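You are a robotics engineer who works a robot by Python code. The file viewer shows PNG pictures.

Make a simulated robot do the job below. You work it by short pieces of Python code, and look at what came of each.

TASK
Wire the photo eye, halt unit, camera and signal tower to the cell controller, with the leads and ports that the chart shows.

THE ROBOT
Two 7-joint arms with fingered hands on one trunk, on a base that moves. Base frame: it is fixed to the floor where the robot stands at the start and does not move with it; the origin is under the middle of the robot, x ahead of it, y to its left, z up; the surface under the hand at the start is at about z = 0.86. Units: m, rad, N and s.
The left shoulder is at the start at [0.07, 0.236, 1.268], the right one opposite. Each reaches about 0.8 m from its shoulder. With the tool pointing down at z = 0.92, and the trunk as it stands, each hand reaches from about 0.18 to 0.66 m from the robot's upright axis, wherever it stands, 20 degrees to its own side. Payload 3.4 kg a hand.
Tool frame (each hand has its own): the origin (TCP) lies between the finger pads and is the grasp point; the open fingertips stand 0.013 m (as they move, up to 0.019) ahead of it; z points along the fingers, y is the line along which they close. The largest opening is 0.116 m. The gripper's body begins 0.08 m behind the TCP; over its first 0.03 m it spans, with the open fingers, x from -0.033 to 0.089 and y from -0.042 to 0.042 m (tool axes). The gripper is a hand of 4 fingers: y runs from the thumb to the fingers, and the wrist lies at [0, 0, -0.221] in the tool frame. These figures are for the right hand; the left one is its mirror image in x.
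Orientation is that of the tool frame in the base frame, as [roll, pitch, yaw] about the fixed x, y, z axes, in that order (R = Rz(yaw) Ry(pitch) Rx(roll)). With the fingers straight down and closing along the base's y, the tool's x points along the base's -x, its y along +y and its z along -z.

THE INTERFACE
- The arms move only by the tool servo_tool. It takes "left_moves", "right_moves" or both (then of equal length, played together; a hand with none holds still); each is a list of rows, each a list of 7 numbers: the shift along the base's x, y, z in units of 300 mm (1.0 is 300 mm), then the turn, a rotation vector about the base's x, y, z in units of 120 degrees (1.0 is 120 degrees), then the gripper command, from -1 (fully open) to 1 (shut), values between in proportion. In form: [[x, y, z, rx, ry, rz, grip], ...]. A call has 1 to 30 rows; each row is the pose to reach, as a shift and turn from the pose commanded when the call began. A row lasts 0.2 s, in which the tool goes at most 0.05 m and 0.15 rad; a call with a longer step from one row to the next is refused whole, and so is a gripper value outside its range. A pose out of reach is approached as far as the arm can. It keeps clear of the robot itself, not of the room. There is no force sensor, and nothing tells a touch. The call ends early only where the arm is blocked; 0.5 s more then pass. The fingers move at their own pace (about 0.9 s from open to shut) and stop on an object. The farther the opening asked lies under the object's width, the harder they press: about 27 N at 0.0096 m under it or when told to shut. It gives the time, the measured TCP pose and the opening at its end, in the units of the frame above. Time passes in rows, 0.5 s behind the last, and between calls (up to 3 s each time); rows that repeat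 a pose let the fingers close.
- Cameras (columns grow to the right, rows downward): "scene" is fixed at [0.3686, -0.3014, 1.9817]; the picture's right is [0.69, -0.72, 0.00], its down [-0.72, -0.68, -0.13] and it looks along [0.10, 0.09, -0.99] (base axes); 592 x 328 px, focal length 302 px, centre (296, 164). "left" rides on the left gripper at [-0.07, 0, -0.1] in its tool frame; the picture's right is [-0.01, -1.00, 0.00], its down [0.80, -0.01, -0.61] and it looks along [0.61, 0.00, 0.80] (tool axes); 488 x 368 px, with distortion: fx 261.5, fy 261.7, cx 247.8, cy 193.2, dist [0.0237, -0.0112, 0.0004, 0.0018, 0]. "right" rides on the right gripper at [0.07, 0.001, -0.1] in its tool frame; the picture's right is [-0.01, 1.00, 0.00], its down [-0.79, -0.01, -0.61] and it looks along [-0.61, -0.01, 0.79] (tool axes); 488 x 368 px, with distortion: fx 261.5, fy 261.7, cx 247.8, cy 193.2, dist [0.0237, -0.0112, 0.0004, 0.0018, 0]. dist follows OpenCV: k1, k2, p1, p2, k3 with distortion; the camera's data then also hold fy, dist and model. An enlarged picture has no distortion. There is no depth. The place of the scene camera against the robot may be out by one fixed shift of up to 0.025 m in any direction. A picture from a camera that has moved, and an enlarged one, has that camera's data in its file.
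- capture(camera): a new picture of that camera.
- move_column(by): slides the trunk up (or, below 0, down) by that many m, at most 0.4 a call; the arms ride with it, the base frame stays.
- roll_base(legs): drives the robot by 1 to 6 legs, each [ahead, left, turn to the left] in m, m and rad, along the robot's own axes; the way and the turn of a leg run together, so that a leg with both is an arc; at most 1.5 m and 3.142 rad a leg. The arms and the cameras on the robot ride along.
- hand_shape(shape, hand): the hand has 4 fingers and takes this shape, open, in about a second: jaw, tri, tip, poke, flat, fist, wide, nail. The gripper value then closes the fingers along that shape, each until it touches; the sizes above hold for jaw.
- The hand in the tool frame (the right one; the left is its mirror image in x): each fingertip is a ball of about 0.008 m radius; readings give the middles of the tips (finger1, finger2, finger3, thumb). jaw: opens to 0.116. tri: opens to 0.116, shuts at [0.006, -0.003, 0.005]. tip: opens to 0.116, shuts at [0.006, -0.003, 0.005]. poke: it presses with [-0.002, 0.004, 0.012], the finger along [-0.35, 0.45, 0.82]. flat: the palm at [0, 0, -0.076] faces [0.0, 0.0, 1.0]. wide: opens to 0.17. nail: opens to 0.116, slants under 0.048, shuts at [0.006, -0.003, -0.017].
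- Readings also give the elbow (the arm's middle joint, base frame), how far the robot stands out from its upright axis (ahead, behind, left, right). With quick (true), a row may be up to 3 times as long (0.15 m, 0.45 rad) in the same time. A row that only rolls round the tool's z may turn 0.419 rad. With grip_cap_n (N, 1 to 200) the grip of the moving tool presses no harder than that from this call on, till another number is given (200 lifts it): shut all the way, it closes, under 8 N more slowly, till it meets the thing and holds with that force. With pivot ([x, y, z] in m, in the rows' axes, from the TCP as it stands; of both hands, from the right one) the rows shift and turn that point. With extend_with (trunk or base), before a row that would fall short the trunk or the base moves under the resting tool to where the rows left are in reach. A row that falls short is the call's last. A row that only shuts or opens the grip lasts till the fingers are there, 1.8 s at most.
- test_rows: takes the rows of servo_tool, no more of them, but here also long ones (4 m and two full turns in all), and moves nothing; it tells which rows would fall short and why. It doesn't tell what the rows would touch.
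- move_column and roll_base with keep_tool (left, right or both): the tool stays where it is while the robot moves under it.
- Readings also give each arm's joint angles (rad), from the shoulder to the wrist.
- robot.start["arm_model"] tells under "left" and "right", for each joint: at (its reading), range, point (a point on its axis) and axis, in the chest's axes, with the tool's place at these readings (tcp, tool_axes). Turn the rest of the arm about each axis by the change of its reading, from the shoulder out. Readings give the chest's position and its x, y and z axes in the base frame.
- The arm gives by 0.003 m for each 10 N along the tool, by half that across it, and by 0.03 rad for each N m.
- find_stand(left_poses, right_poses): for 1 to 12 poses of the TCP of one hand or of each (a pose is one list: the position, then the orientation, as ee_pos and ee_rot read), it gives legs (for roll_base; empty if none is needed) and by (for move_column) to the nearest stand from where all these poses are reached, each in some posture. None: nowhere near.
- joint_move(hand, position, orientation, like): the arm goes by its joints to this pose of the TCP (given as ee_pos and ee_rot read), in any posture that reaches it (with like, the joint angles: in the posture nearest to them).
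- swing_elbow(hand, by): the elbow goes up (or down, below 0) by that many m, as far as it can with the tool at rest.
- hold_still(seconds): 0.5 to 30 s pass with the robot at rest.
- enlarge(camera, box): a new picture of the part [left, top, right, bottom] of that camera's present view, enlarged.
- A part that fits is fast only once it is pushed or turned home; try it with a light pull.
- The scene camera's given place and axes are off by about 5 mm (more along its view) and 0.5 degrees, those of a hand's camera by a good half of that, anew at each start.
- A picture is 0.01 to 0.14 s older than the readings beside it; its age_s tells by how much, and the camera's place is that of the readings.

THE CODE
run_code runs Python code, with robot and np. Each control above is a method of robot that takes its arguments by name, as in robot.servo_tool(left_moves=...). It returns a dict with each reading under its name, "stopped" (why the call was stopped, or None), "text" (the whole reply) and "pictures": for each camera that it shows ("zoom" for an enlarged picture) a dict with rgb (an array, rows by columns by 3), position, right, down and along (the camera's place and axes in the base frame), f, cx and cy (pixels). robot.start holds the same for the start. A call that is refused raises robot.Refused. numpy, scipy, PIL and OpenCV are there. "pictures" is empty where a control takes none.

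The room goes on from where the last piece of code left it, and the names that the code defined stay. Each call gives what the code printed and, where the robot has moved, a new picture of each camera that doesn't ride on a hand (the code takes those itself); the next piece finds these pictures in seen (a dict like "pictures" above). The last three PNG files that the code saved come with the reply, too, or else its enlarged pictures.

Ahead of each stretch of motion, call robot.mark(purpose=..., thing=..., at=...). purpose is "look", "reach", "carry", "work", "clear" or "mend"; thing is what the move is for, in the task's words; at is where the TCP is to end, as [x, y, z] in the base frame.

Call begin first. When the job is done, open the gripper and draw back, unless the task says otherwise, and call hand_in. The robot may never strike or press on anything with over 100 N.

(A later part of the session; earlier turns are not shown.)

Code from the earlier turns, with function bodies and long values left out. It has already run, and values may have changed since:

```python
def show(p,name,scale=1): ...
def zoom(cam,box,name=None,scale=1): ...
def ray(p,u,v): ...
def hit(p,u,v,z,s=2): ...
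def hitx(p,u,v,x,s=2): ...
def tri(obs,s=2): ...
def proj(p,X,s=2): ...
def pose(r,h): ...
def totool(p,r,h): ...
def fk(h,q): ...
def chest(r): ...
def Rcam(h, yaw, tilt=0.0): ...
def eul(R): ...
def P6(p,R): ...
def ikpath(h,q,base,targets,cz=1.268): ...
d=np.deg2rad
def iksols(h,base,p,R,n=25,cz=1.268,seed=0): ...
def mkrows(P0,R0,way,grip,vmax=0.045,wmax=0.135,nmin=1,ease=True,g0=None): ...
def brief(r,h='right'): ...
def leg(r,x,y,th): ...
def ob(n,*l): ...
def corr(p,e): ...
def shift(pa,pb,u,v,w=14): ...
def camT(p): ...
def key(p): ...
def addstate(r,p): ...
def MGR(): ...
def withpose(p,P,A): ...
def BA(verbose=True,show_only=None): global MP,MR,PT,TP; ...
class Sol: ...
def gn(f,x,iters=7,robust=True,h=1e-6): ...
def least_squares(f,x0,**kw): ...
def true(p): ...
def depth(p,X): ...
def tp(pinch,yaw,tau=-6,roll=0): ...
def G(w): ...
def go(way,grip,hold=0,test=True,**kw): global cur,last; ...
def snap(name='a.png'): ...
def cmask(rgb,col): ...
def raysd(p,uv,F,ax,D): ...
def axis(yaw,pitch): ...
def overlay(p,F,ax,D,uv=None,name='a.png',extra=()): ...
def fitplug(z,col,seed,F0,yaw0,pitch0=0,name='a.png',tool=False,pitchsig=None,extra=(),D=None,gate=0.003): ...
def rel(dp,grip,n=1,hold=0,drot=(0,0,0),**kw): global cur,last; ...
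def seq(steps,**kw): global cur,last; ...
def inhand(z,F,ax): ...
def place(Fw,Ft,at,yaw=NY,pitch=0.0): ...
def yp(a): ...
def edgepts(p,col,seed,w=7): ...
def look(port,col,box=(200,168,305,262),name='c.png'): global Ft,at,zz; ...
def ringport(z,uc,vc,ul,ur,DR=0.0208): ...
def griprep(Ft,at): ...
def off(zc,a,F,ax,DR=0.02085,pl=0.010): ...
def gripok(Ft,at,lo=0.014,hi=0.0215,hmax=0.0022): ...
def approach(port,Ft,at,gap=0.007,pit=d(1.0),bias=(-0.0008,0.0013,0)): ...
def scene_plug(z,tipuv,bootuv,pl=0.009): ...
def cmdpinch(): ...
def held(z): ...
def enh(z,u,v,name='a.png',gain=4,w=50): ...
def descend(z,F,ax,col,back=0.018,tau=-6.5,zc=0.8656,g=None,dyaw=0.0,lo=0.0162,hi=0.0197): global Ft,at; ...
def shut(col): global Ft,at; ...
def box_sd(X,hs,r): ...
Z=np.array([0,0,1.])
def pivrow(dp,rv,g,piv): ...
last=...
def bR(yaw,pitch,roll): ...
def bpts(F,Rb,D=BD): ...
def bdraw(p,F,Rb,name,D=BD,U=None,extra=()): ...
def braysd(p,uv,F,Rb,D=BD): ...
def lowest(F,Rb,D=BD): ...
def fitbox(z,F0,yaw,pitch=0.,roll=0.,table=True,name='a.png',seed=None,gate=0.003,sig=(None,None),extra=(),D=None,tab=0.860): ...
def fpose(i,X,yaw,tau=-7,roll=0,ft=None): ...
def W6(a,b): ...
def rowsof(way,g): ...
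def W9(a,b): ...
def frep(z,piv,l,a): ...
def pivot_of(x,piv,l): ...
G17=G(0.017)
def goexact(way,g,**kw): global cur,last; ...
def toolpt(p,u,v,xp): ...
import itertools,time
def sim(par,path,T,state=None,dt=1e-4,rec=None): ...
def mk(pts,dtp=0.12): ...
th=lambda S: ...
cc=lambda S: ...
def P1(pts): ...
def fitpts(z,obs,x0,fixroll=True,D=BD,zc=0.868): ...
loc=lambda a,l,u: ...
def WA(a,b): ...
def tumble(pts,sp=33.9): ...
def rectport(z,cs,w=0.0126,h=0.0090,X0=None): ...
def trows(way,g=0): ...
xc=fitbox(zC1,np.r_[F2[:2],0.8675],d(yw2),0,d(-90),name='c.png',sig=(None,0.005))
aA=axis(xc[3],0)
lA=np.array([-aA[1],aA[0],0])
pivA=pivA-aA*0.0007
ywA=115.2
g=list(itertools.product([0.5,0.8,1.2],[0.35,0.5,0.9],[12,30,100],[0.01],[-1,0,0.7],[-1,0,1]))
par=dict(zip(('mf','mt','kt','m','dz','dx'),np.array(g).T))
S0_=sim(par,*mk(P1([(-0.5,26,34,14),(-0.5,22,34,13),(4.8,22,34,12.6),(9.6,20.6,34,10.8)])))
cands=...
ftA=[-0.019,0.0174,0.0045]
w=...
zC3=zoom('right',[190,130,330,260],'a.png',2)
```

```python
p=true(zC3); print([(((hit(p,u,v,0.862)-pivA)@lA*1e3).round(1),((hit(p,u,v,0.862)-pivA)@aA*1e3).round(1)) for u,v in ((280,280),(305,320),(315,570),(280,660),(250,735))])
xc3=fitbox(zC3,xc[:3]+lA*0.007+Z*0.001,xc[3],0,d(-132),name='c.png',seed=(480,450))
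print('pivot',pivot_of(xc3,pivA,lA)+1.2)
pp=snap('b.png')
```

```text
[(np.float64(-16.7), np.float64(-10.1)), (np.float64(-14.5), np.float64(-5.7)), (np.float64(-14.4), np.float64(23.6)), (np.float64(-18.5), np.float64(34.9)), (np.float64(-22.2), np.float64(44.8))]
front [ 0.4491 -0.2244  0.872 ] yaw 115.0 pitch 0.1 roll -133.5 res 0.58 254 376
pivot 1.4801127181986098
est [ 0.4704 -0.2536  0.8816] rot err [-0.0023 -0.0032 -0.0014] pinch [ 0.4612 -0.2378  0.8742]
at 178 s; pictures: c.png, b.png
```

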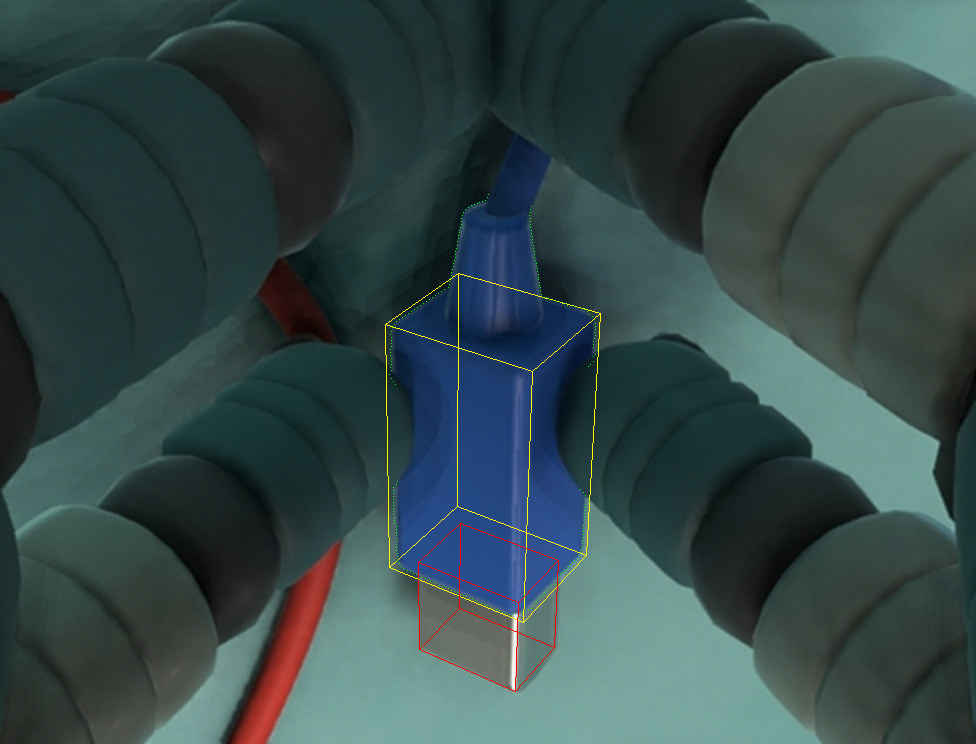

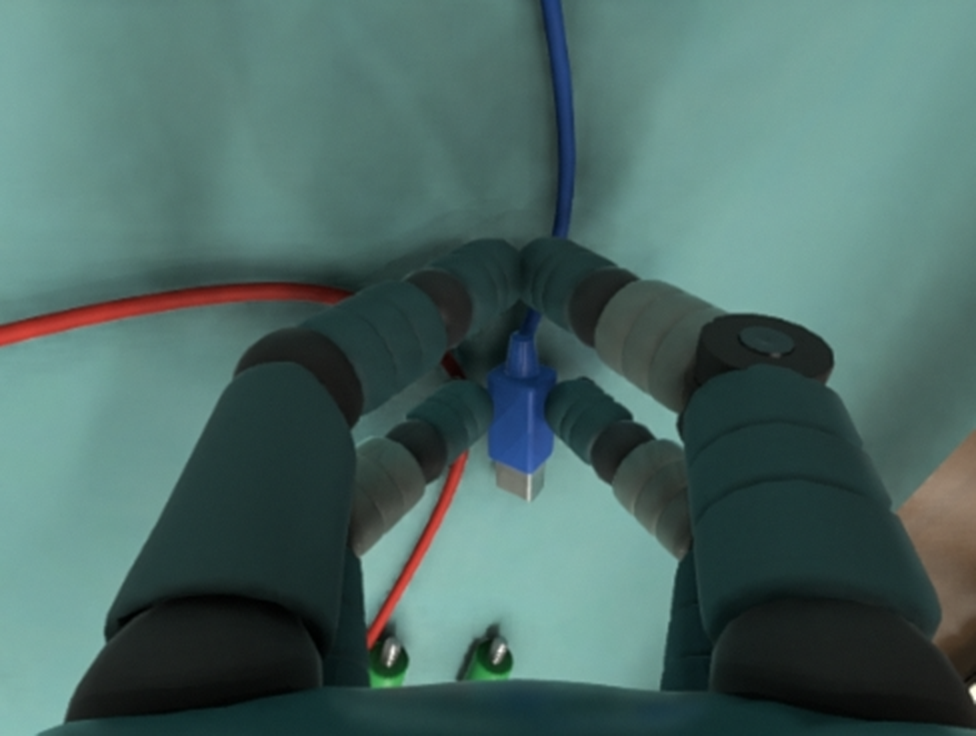

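```python
g=list(itertools.product([0.5,0.8,1.2],[0.45,0.6,0.9],[12,30,100],[0.01],[-1,0,0.7],[-1,0,1]))
par=dict(zip(('mf','mt','kt','m','dz','dx'),np.array(g).T))
S0_=sim(par,*mk(P1([(-0.5,26,34,14),(-0.5,22,34,13),(4.8,22,34,12.6),(9.6,20.6,34,10.8),(11.5,19.9,31,12),(12.6,19.2,28,12.3)])))
v0=abs(th(S0_)-44)<10; print(v0.mean(),np.median(th(S0_)))
cands={
'r1':[(12.6,19.2,28,12.3),(16.5,17.2,28,13.8),(21,16,28,14.2),(26,14.5,28,13.5),(29.5,11.8,28,10.5),(31,9.3,28,8.5),(31.5,8.3,27,8.3)],
'r2':[(12.6,19.2,28,12.3),(16.5,17.2,28,13.8),(21,15,28,14.2),(26,12.5,28,13.8),(29.5,10,28,11.5),(31,8.3,28,9.5),(31.5,8.3,27,8.3)],
'r3':[(12.6,19.2,28,12.3),(17,17.6,28,13.8),(23,17,28,14),(26,16,28,11.5),(28.5,13.5,28,9),(31,10,28,8.3),(31.5,8.3,27,8.3)],
'r4':[(12.6,19.2,28,12.3),(16.5,16.8,28,13.8),(20.5,13.5,28,14.2),(25,10.5,28,14.2),(29.5,8.6,28,13),(31,8.3,28,10.5),(31.5,8.3,27,8.3)],
}
for k,v in cands.items():
    S=sim(par,*mk(P1(v)),rec=0.12,state=S0_); ok=(abs(th(S)-90)<15)
    print(k,'ok',ok[v0].mean().round(2),{n:[(float(u),round(float(ok[v0&(par[n]==u)].mean()),2)) for u in np.unique(par[n])] for n in('mf','mt','kt','dz','dx')},'Fmax',S['Fm'].max().round(1))
    print('   median theta',np.median(S['rec'][:,v0],1).round(0),' 10%',np.percentile(S['rec'][:,v0],10,axis=1).round(0))
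```

```text
0.9629629629629629 45.55583035654756
r1 ok 0.99 {'mf': [(0.5, 0.97), (0.8, 1.0), (1.2, 1.0)], 'mt': [(0.45, 0.99), (0.6, 0.99), (0.9, 1.0)], 'kt': [(12.0, 1.0), (30.0, 1.0), (100.0, 0.97)], 'dz': [(-1.0, 1.0), (0.0, 1.0), (0.7, 0.97)], 'dx': [(-1.0, 1.0), (0.0, 0.98), (1.0, 1.0)]} Fmax 21.1
   median theta [46. 56. 64. 80. 90. 90. 90. 90. 90.]  10% [44. 54. 58. 65. 78. 85. 89. 89. 89.]
r2 ok 0.92 {'mf': [(0.5, 0.99), (0.8, 0.91), (1.2, 0.86)], 'mt': [(0.45, 0.99), (0.6, 0.99), (0.9, 0.78)], 'kt': [(12.0, 0.94), (30.0, 0.93), (100.0, 0.89)], 'dz': [(-1.0, 1.0), (0.0, 0.96), (0.7, 0.79)], 'dx': [(-1.0, 0.94), (0.0, 0.88), (1.0, 0.95)]} Fmax 21.1
   median theta [46. 56. 69. 89. 90. 90. 90. 90. 90.]  10% [44. 54. 62. 74. 85. 88. 88. 88. 88.]
r3 ok 1.0 {'mf': [(0.5, 0.99), (0.8, 1.0), (1.2, 1.0)], 'mt': [(0.45, 1.0), (0.6, 0.99), (0.9, 1.0)], 'kt': [(12.0, 1.0), (30.0, 1.0), (100.0, 0.99)], 'dz': [(-1.0, 1.0), (0.0, 1.0), (0.7, 0.99)], 'dx': [(-1.0, 1.0), (0.0, 0.99), (1.0, 1.0)]} Fmax 21.1
   median theta [46. 56. 59. 66. 78. 88. 89. 89. 89.]  10% [44. 52. 55. 60. 73. 83. 88. 88. 88.]
r4 ok 0.57 {'mf': [(0.5, 0.86), (0.8, 0.51), (1.2, 0.36)], 'mt': [(0.45, 0.8), (0.6, 0.57), (0.9, 0.35)], 'kt': [(12.0, 0.59), (30.0, 0.59), (100.0, 0.53)], 'dz': [(-1.0, 0.91), (0.0, 0.57), (0.7, 0.23)], 'dx': [(-1.0, 0.62), (0.0, 0.53), (1.0, 0.57)]} Fmax 21.1
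   median theta [46. 57. 70. 89. 90. 90. 90. 89. 89.]  10% [ 44.  55.  68.  85.  88.  26. -51. -30. -23.]
at 178 s; pictures: none, as the robot has not moved
```

```python
ftA=[-0.0186,0.0174,0.0047]
pivA=pivA+aA*0.0008
goexact(tumble([(17,17.3,14.2),(23,16.7,14.2),(26,15.7,11.5),(28.5,13.2,8.8),(31,9.7,7.8),(31.5,7.0,7.0)],sp=27.0),1)
pp=snap('b.png'); zC4=zoom('right',[190,130,330,260],'a.png',2); pp=snap(None)
try: frep(zC4,pivA,lA,aA)
except KeyError: print('moving',last['right_fingertips'])
```

```text
t 180.0 stopped None pos [0.4534, -0.2587, 0.8811] rot [-3.128, -0.124, -1.137] w 0.0 q [1.077, 2.011, -1.897, 2.346, -2.173, 0.923, 0.471] elbow [0.2665, -0.3864, 1.3024]
est [ 0.4531 -0.2582  0.8811] rot err [ 0.0113 -0.0086 -0.0058] pinch [ 0.4455 -0.2416  0.8737]
est [ 0.4531 -0.2582  0.8811] rot err [ 0.0113 -0.0086 -0.0058] pinch [ 0.4455 -0.2416  0.8737]
finger2 rel pivot 26.6 z 14.1 along 2.4
finger3 rel pivot 4.8 z 16.6 along 3.0
[[0.0187, 0.0077, 0.0067], [-0.0188, 0.015, 0.0045], [-0.0189, -0.0068, 0.0022], [0.0195, -0.003, 0.0061]] cmd-est [-1.3183 -2.799  -6.9699]
at 180 s; pictures: scene, b.png, a.png
```

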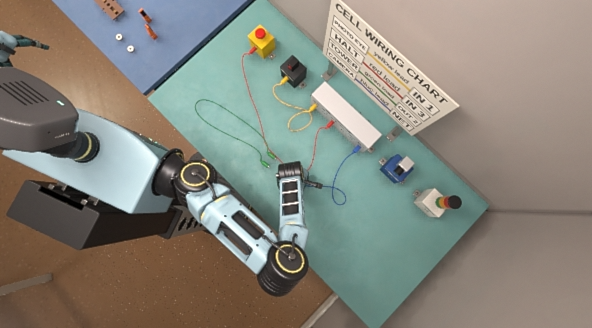

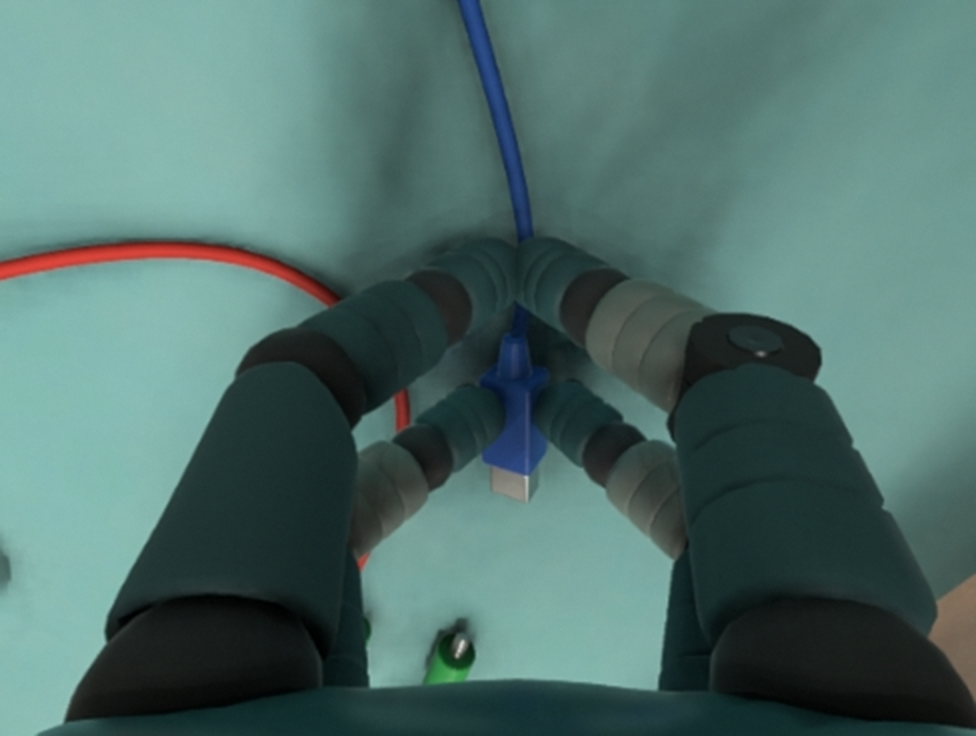

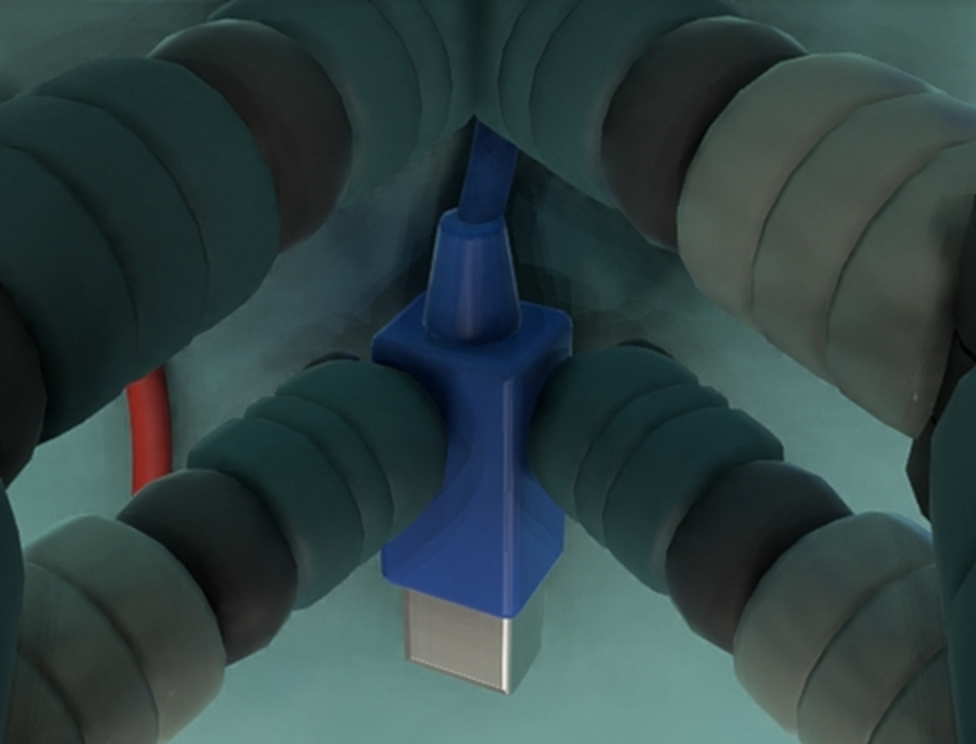

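```python
p=true(zC4); print('cord',[(((hit(p,u,v,0.862)-pivA)@lA*1e3).round(1),((hit(p,u,v,0.862)-pivA)@aA*1e3).round(1)) for u,v in ((150,420),(152,470))])
robot.mark(purpose='mend',thing='roll the second blue plug onto its wide side and pinch it',at=[0.445,-0.262,0.875])
ftA=[-0.0188,0.015,0.0045]
goexact([fpose(1,WA(a,b)+aA*0.001,ywA,tau=-7.5,roll=0,ft=ftA) for a,b in ((30.5,10.5),(33,12.8))],1)
pp=snap(None); zC5=zoom('right',[190,130,330,260],'a.png',2); pp=snap(None)
try:
    frep(zC5,pivA,lA,aA)
    xc5=fitbox(zC5,xc[:3]+lA*0.026+Z*0.001,xc[3],0,d(-150),name='c.png',seed=(480,500)); print('pivot',pivot_of(xc5,pivA,lA)+1.2)
except KeyError: print('moving',last['right_fingertips'])
```

```text
cord [(np.float64(-17.4), np.float64(9.4)), (np.float64(-17.7), np.float64(15.4))]
t 180.9 stopped None pos [0.447, -0.2616, 0.8826] rot [-3.129, -0.127, -1.138] w 0.0 q [1.068, 2.033, -1.899, 2.361, -2.178, 0.92, 0.466] elbow [0.2591, -0.3827, 1.3054]
est [ 0.4475 -0.2606  0.8824] rot err [ 0.0093 -0.0084 -0.0054] pinch [ 0.4399 -0.244   0.8751]
est [ 0.4475 -0.2606  0.8824] rot err [ 0.0093 -0.0084 -0.0054] pinch [ 0.4399 -0.244   0.8751]
finger2 rel pivot 31.6 z 16.4 along 2.8
finger3 rel pivot 11.4 z 18.2 along 2.8
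[[0.0187, 0.0077, 0.0067], [-0.019, 0.0139, 0.0035], [-0.0186, -0.0063, 0.002], [0.0195, -0.003, 0.0061]] cmd-est [ 0.4518 -1.32   -2.6928]
front [ 0.4315 -0.2288  0.8687] yaw 114.4 pitch 0.1 roll -179.2 res 0.40 210 387
pivot 14.076395991483583
at 181 s; pictures: scene, a.png, c.png
```

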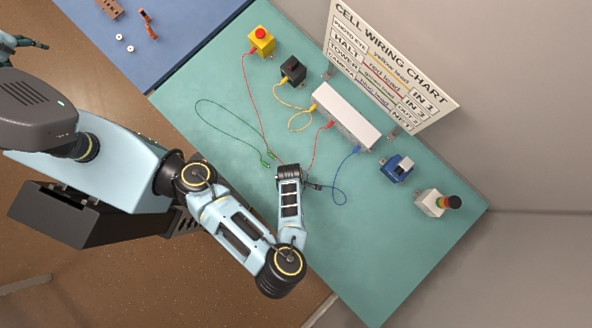

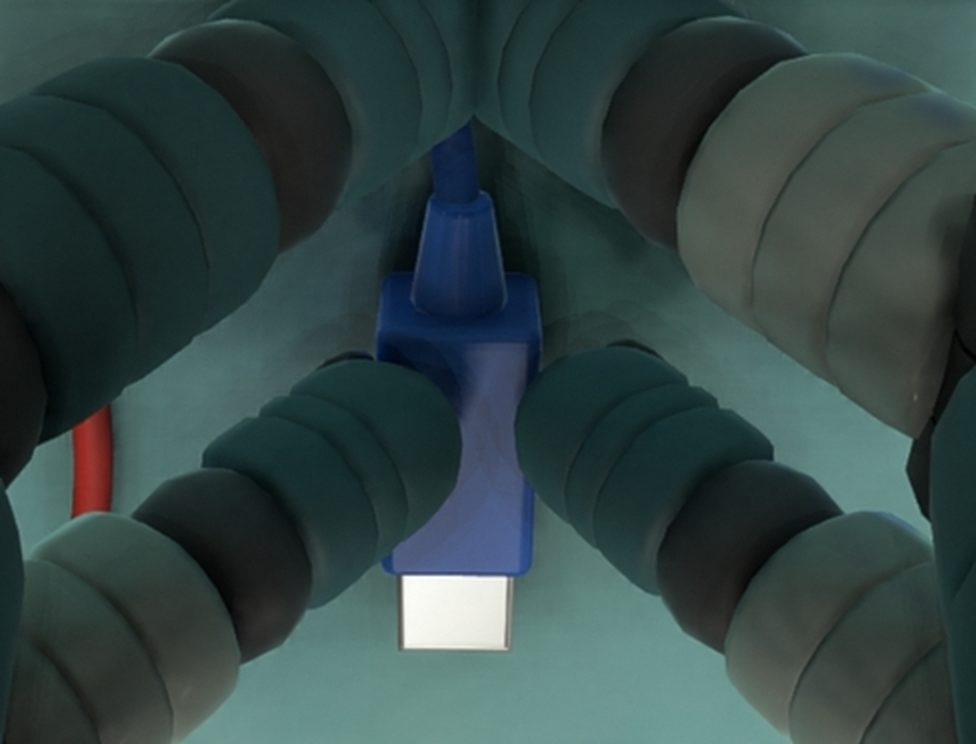

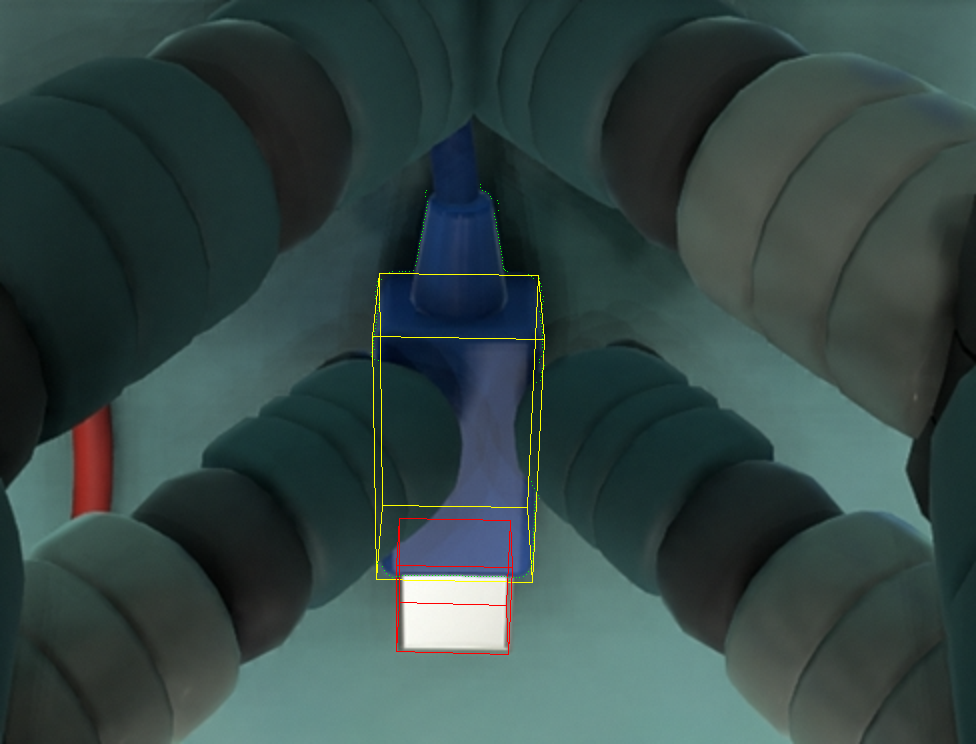

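```python
cen=20.4
def cpose(a,b,al=0.001): return tp(WA(a,b)+aA*al,ywA,-7.5)
goexact([cpose(18.6,11.2),cpose(cen,8.6),cpose(cen,7.0)],[1,G(0.013),G(0.013)])
pp=snap(None); zC6=zoom('right',[190,130,330,260],'a.png',2); pp=snap(None)
try: frep(zC6,pivA,lA,aA)
except KeyError: print('moving',last['right_fingertips'])
```

```text
t 182.2 stopped None pos [0.4443, -0.2626, 0.881] rot [-3.126, -0.124, -1.14] w 0.0145 q [1.063, 2.039, -1.906, 2.361, -2.187, 0.904, 0.468] elbow [0.2563, -0.3805, 1.3053]
est [ 0.4444 -0.2617  0.882 ] rot err [ 0.013  -0.0109 -0.007 ] pinch [ 0.4368 -0.2451  0.8747]
est [ 0.4444 -0.2617  0.882 ] rot err [ 0.013  -0.0109 -0.007 ] pinch [ 0.4368 -0.2451  0.8747]
finger2 rel pivot 35.9 z 14.4 along 2.8
finger3 rel pivot 12.6 z 19.1 along 4.1
[[0.0193, 0.0154, 0.0052], [-0.0188, 0.015, 0.0051], [-0.0194, -0.0084, 0.0006], [0.0194, -0.0153, 0.0046]] cmd-est [ 1.5343 -1.545  -7.5395]
at 182 s; pictures: scene, a.png
```

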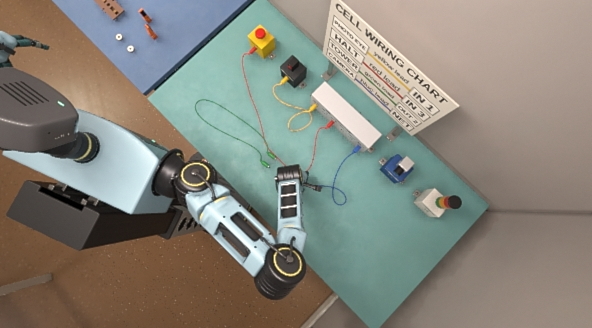

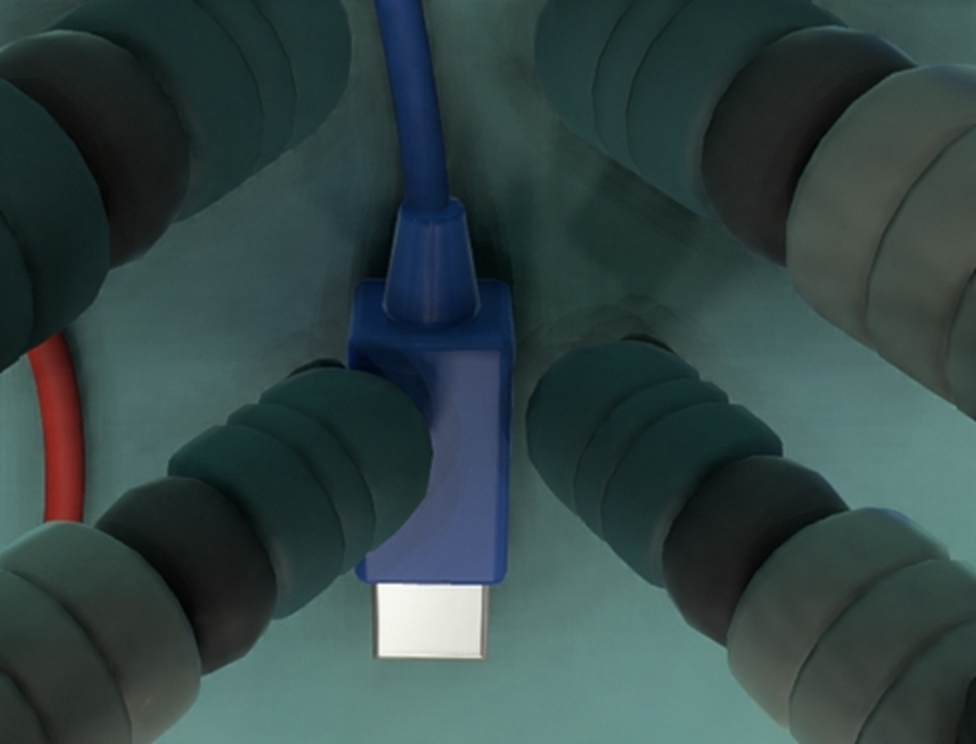

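```python
ftA=[-0.0188,0.015,0.0051]
goexact([fpose(1,WA(a,b)+aA*0.001,ywA,tau=-7.5,roll=r,ft=ftA) for a,b,r in ((34.3,6.8,-5),(34.0,7.0,-10),(34.0,7.4,-14.5))],G(0.013))
pp=snap(None); zC7=zoom('right',[190,130,330,260],'a.png',2); pp=snap(None)
try: frep(zC7,pivA,lA,aA)
except KeyError: print('moving',last['right_fingertips'])
```

```text
t 183.5 stopped None pos [0.4414, -0.2615, 0.8802] rot [-2.886, -0.126, -1.171] w 0.0136 q [1.08, 2.192, -2.079, 2.414, -2.512, 0.604, 0.602] elbow [0.2158, -0.3783, 1.3191]
est [ 0.4417 -0.2614  0.8794] rot err [ 0.0018 -0.0005 -0.0071] pinch [ 0.4358 -0.2441  0.8722]
est [ 0.4417 -0.2614  0.8794] rot err [ 0.0018 -0.0005 -0.0071] pinch [ 0.4358 -0.2441  0.8722]
finger2 rel pivot 35.2 z 9.5 along 3.5
finger3 rel pivot 6.2 z 15.5 along 4.6
[[0.0193, 0.0154, 0.0052], [-0.0181, 0.014, 0.0043], [-0.0192, -0.0156, 0.0056], [0.0194, -0.0153, 0.0046]] cmd-est [ 3.1629 -1.8537 -0.9397]
at 183 s; pictures: scene, a.png
```

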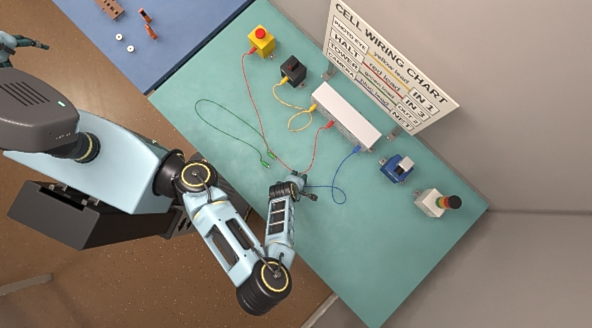

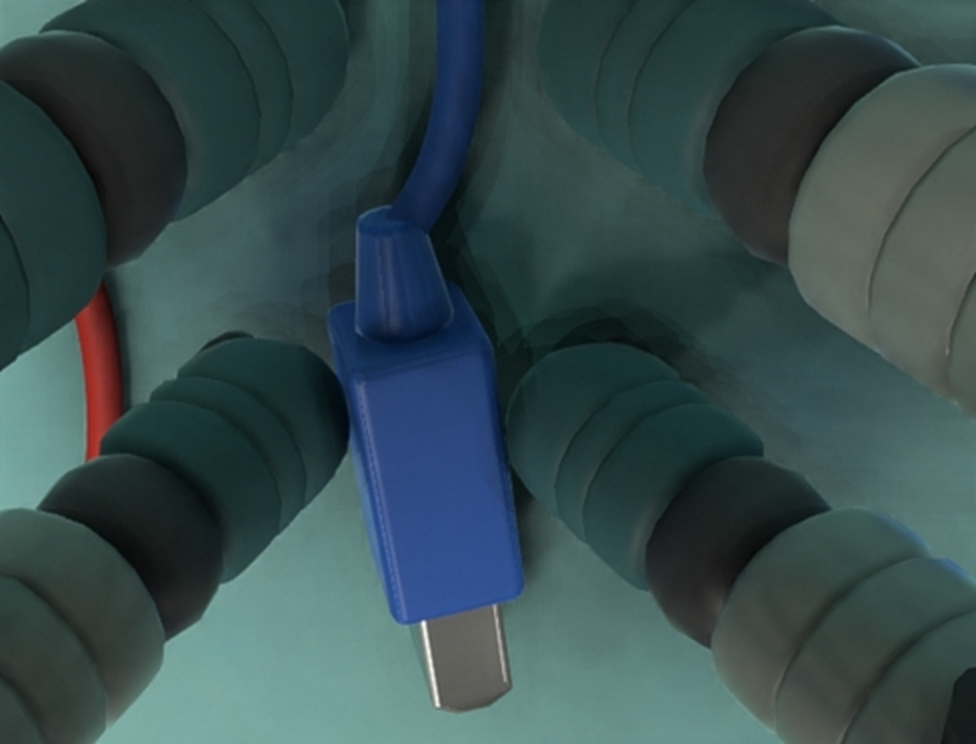

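```python
c0=WA(20.5,0)+aA*0.002
G22=G(0.022)
goexact([tp(c0+Z*0.014,117,-7.5,roll=-10),tp(c0+Z*0.022,119,-7.5,roll=-3),tp(c0+Z*0.029,121,-7.5,roll=4),tp(c0-lA*0.004+Z*0.029,122,-7.5,roll=11),tp(c0-lA*0.009+Z*0.026,122,-7.5,roll=17)],[G22,G22,G22,G22,G17])
pp=snap('b.png'); zC8=zoom('right',[190,130,330,260],'a.png',2); pp=snap(None)
frep(zC8,pivA,lA,aA)
```

```text
t 185.2 stopped None pos [0.4568, -0.2576, 0.8912] rot [2.846, -0.128, -0.976] w 0.0166 q [1.002, 1.778, -1.698, 2.236, -1.969, 1.293, 0.353] elbow [0.322, -0.3771, 1.2823]
est [ 0.4565 -0.2578  0.8912] rot err [-0.0008 -0.0036 -0.0036] pinch [ 0.4451 -0.2435  0.8841]
est [ 0.4565 -0.2578  0.8912] rot err [-0.0008 -0.0036 -0.0036] pinch [ 0.4451 -0.2435  0.8841]
finger2 rel pivot 27.1 z 29.0 along -1.2
finger3 rel pivot -1.0 z 21.1 along 2.4
[[0.0188, 0.0134, 0.0041], [-0.0185, 0.0154, 0.0046], [-0.0184, -0.014, 0.0039], [0.0185, -0.0156, 0.0043]] cmd-est [0.8007 1.3423 1.8966]
at 185 s; pictures: scene, b.png, a.png
```

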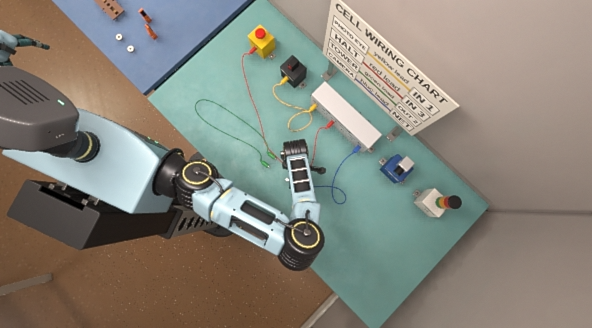

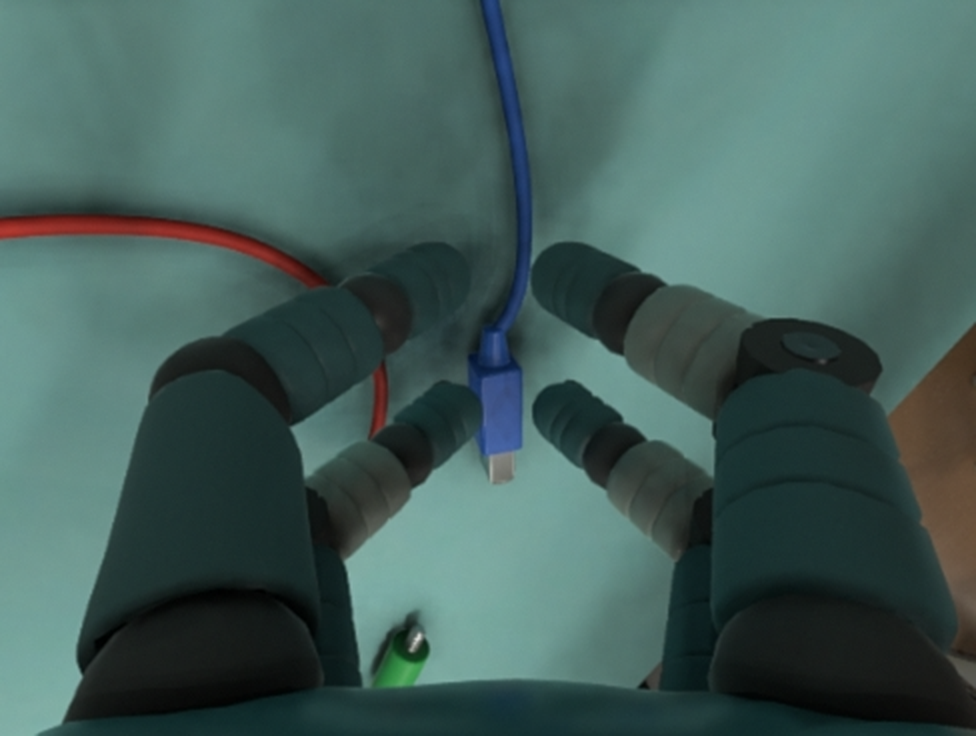

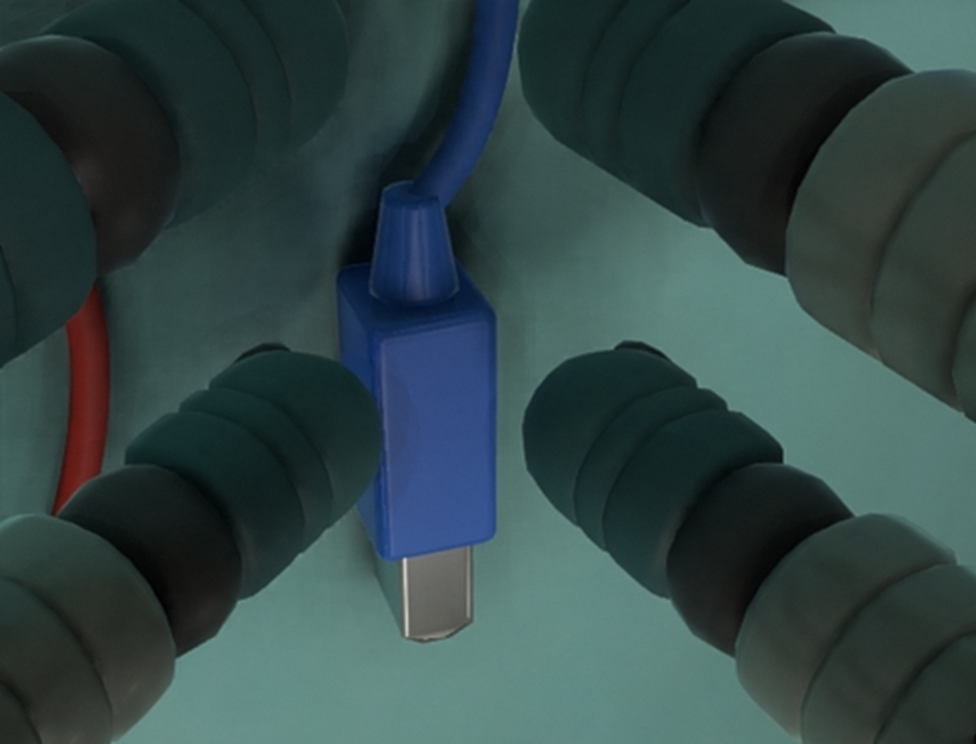

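```python
xc=fitbox(zC8,WA(13,7.5)+aA*0.02,d(124),0,d(-90),name='c.png',seed=(440,420),sig=(None,0.005))
aA=axis(xc[3],0); lA=np.array([-aA[1],aA[0],0]); pivA=xc[:3]-aA*0.018+lA*0.00625; pivA[2]=0.86
frep(zC8,pivA,lA,aA)
p=true(zC8); print('cord',[(((hit(p,u,v,0.862)-pivA)@lA*1e3).round(1),((hit(p,u,v,0.862)-pivA)@aA*1e3).round(1)) for u,v in ((88,330),(88,400),(80,470))])
```

```text
front [ 0.434  -0.2286  0.8711] yaw 122.8 pitch 0.0 roll -90.0 res 0.24 224 410
finger2 rel pivot 7.0 z 29.0 along -0.7
finger3 rel pivot -21.3 z 21.1 along -1.2
[[0.0188, 0.0134, 0.0041], [-0.0185, 0.0154, 0.0046], [-0.0184, -0.014, 0.0039], [0.0185, -0.0156, 0.0043]] cmd-est [0.8007 1.3423 1.8966]
cord [(np.float64(-36.4), np.float64(-4.6)), (np.float64(-37.4), np.float64(3.1)), (np.float64(-39.3), np.float64(11.1))]
at 185 s; pictures: c.png
```

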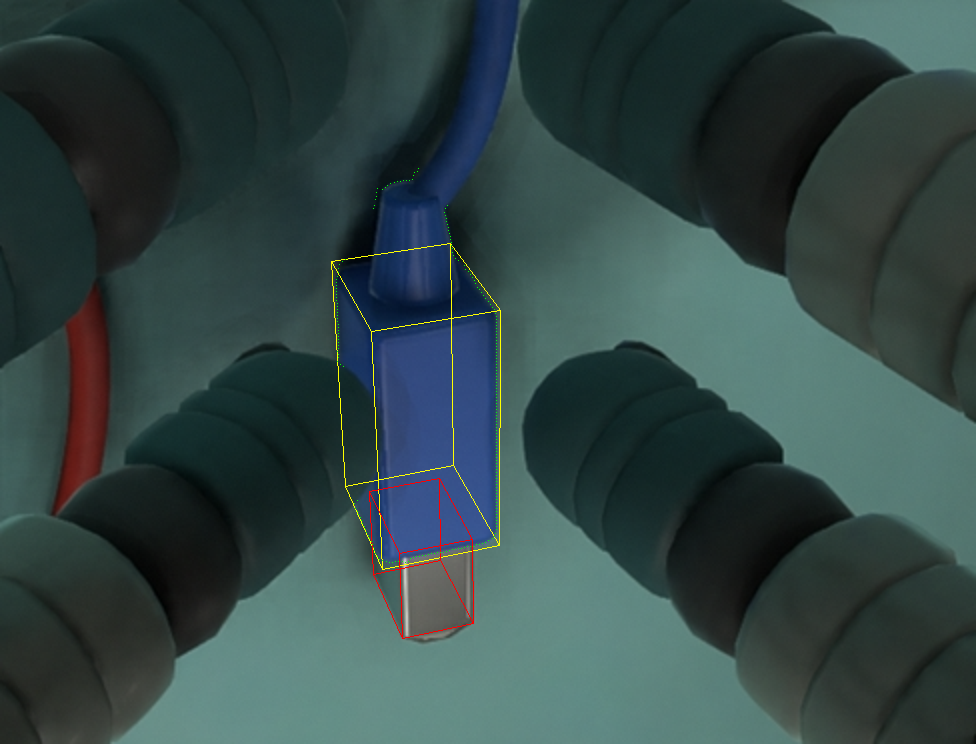

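```python
obs=[(loc(-26.3,-5.7,7.1),(377,327)),(loc(-26.3,5.7,7.1),(494,311)),(loc(-0.4,-5.7,7.1),(387,557)),(loc(-0.4,5.7,7.1),(493,539)),(loc(-26.3,-5.7,-7.1),(340,269))]
xc=fitpts(zC8,obs,xc,zc=0.8677); print(xc[:3],np.rad2deg(xc[3]))
aA=axis(xc[3],0); lA=np.array([-aA[1],aA[0],0]); pivA=xc[:3]-aA*0.0185+lA*0.00625; pivA[2]=0.86; ywA=np.rad2deg(xc[3])+0.3
frep(zC8,pivA,lA,aA)
ftA=[-0.019,0.017,0.004]
goexact([fpose(1,WA(-1.0,27.5),ywA,tau=-7.5,roll=15,ft=ftA)],G17)
pp=snap(None); zC9=zoom('right',[190,130,330,260],'a.png',2); pp=snap(None)
frep(zC9,pivA,lA,aA)
```

```text
res [ 1.  5.  0.  2. -1. -2. -1. -4.  1. -2.]
[ 0.4322 -0.2276  0.8677] 122.42368876496037
finger2 rel pivot 5.9 z 29.0 along -2.1
finger3 rel pivot -22.4 z 21.1 along -2.5
[[0.0188, 0.0134, 0.0041], [-0.0185, 0.0154, 0.0046], [-0.0184, -0.014, 0.0039], [0.0185, -0.0156, 0.0043]] cmd-est [0.8007 1.3423 1.8966]
t 186.8 stopped None pos [0.4638, -0.2532, 0.8874] rot [2.878, -0.124, -0.974] w 0.0178 q [0.998, 1.773, -1.7, 2.234, -1.981, 1.257, 0.353] elbow [0.3242, -0.377, 1.281]
est [ 0.4636 -0.2527  0.8873] rot err [ 0.0028  0.001  -0.0077] pinch [ 0.4522 -0.2383  0.8802]
est [ 0.4636 -0.2527  0.8873] rot err [ 0.0028  0.001  -0.0077] pinch [ 0.4522 -0.2383  0.8802]
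finger2 rel pivot -1.3 z 23.4 along -1.0
finger3 rel pivot -34.0 z 16.5 along -1.4
[[0.0194, 0.0171, 0.0057], [-0.0194, 0.0164, 0.006], [-0.0188, -0.017, 0.0043], [0.0182, -0.0172, 0.0051]] cmd-est [-0.7914  1.0033  1.9783]
at 187 s; pictures: scene, a.png
```

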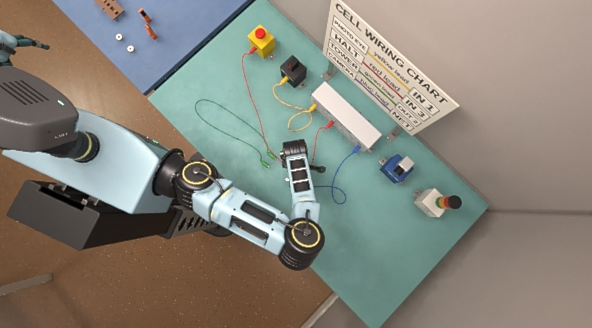

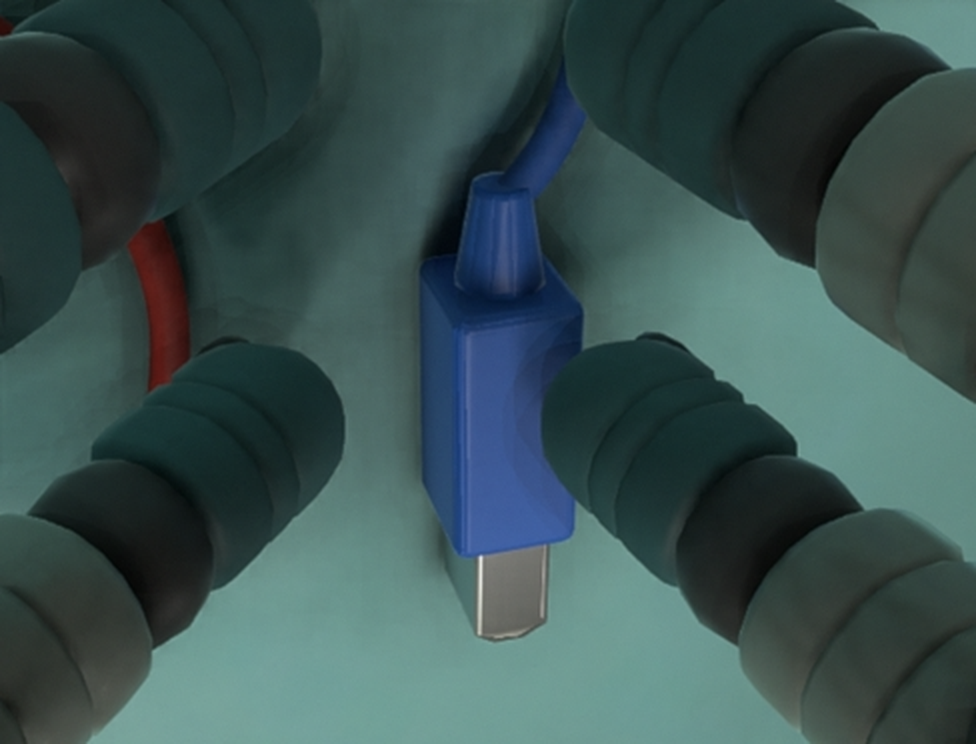

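```python
pivA=pivA+aA*0.0008
goexact(tumble([(-0.3,21.8,13.8),(5.0,21.4,12.0),(11.2,19.8,8.2)],sp=33.5),G17)
pp=snap(None); zC10=zoom('right',[190,130,330,260],'a.png',2); pp=snap(None)
try: frep(zC10,pivA,lA,aA)
except KeyError: print('moving',last['right_fingertips'])
```

```text
t 188.0 stopped None pos [0.4529, -0.2592, 0.8811] rot [2.79, -0.124, -0.961] w 0.0179 q [0.976, 1.719, -1.705, 2.194, -1.967, 1.318, 0.36] elbow [0.3382, -0.3751, 1.2715]
est [ 0.4525 -0.2587  0.8805] rot err [ 0.0022 -0.0053 -0.0061] pinch [ 0.4406 -0.2447  0.8734]
est [ 0.4525 -0.2587  0.8805] rot err [ 0.0022 -0.0053 -0.0061] pinch [ 0.4406 -0.2447  0.8734]
finger2 rel pivot 11.5 z 18.1 along -1.0
finger3 rel pivot -18.3 z 9.3 along -1.2
[[0.0194, 0.0171, 0.0057], [-0.0194, 0.0164, 0.006], [-0.019, -0.0147, 0.0041], [0.0182, -0.0172, 0.0051]] cmd-est [-0.3761  1.2076 -0.4953]
at 188 s; pictures: scene, a.png
```

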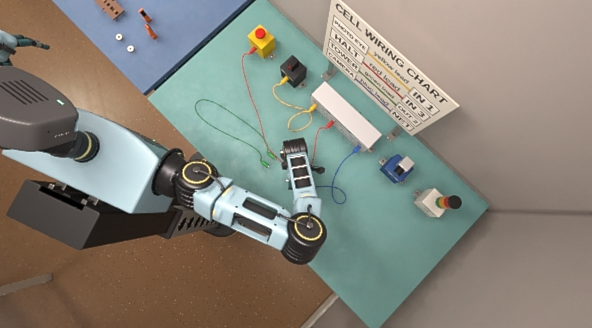

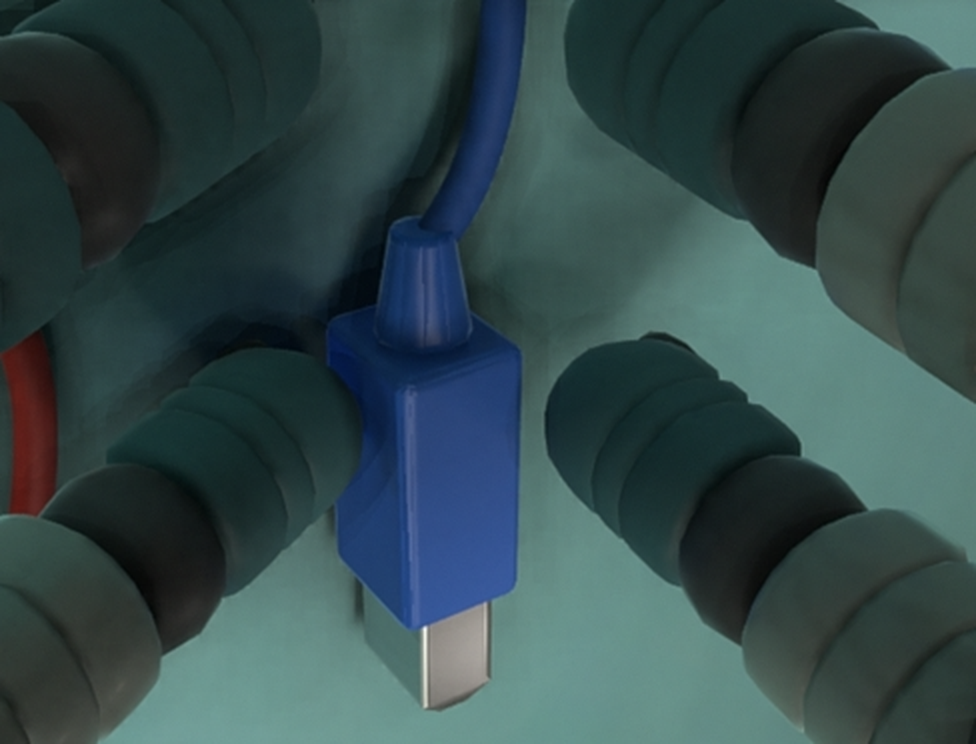

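```python
goexact([fpose(1,WA(9.5,25),ywA,tau=-7.5,roll=18,ft=ftA),fpose(1,WA(2,27.5),ywA,tau=-7.5,roll=16,ft=ftA),fpose(1,WA(-1.0,26.5),ywA,tau=-7.5,roll=15,ft=ftA)],G17)
pp=snap(None); zC11=zoom('right',[190,130,330,260],'a.png',2); pp=snap(None)
frep(zC11,pivA,lA,aA)
```

```text
t 189.2 stopped None pos [0.4622, -0.2513, 0.8887] rot [2.877, -0.13, -0.972] w 0.018 q [0.986, 1.772, -1.689, 2.241, -1.988, 1.258, 0.367] elbow [0.3258, -0.38, 1.2807]
est [ 0.4616 -0.2517  0.8877] rot err [-0.0029 -0.0022 -0.0069] pinch [ 0.4503 -0.2374  0.8804]
est [ 0.4616 -0.2517  0.8877] rot err [-0.0029 -0.0022 -0.0069] pinch [ 0.4503 -0.2374  0.8804]
finger2 rel pivot -0.2 z 23.7 along 0.0
finger3 rel pivot -33.5 z 15.8 along 0.4
[[0.0194, 0.0171, 0.0057], [-0.0194, 0.0164, 0.006], [-0.0197, -0.0178, 0.0049], [0.0182, -0.0172, 0.0051]] cmd-est [0.727  0.7503 0.6571]
at 189 s; pictures: scene, a.png
```

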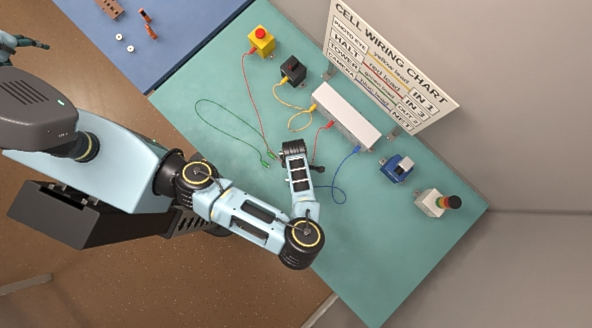

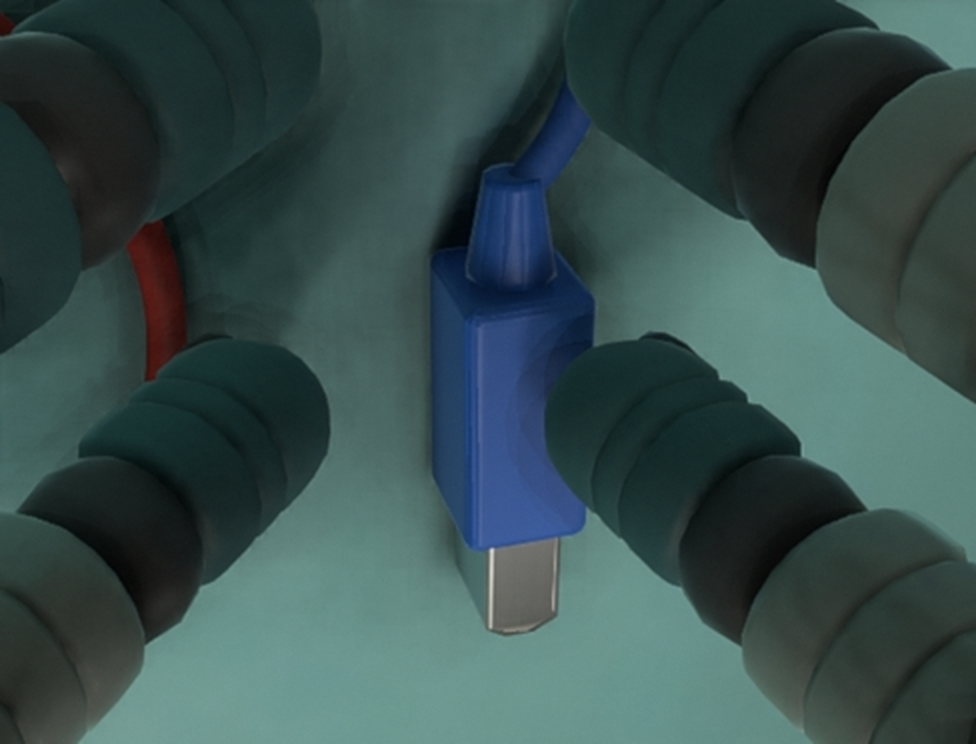

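```python
goexact(tumble([(-2.2,21.2,13.6),(-1.5,20.4,13.0),(4.5,20.4,11.6),(10.8,18.9,8.9)],sp=34),G17)
pp=snap(None); zC12=zoom('right',[190,130,330,260],'a.png',2); pp=snap(None)
try: frep(zC12,pivA,lA,aA)
except KeyError: print('moving',last['right_fingertips'])
```

```text
t 190.6 stopped None pos [0.4525, -0.2572, 0.8803] rot [2.847, -0.128, -0.97] w 0.0186 q [0.962, 1.761, -1.702, 2.225, -1.997, 1.255, 0.367] elbow [0.3307, -0.3759, 1.2779]
est [ 0.4528 -0.257   0.8804] rot err [ 0.0014 -0.0059 -0.0075] pinch [ 0.4413 -0.2428  0.8733]
est [ 0.4528 -0.257   0.8804] rot err [ 0.0014 -0.0059 -0.0075] pinch [ 0.4413 -0.2428  0.8733]
finger2 rel pivot 13.0 z 18.7 along -0.3
finger3 rel pivot -21.5 z 9.5 along 0.5
[[0.0194, 0.0171, 0.0057], [-0.0187, 0.0196, 0.0053], [-0.0195, -0.0161, 0.004], [0.0182, -0.0172, 0.0051]] cmd-est [-0.4177 -0.2625 -0.3537]
at 191 s; pictures: scene, a.png
```

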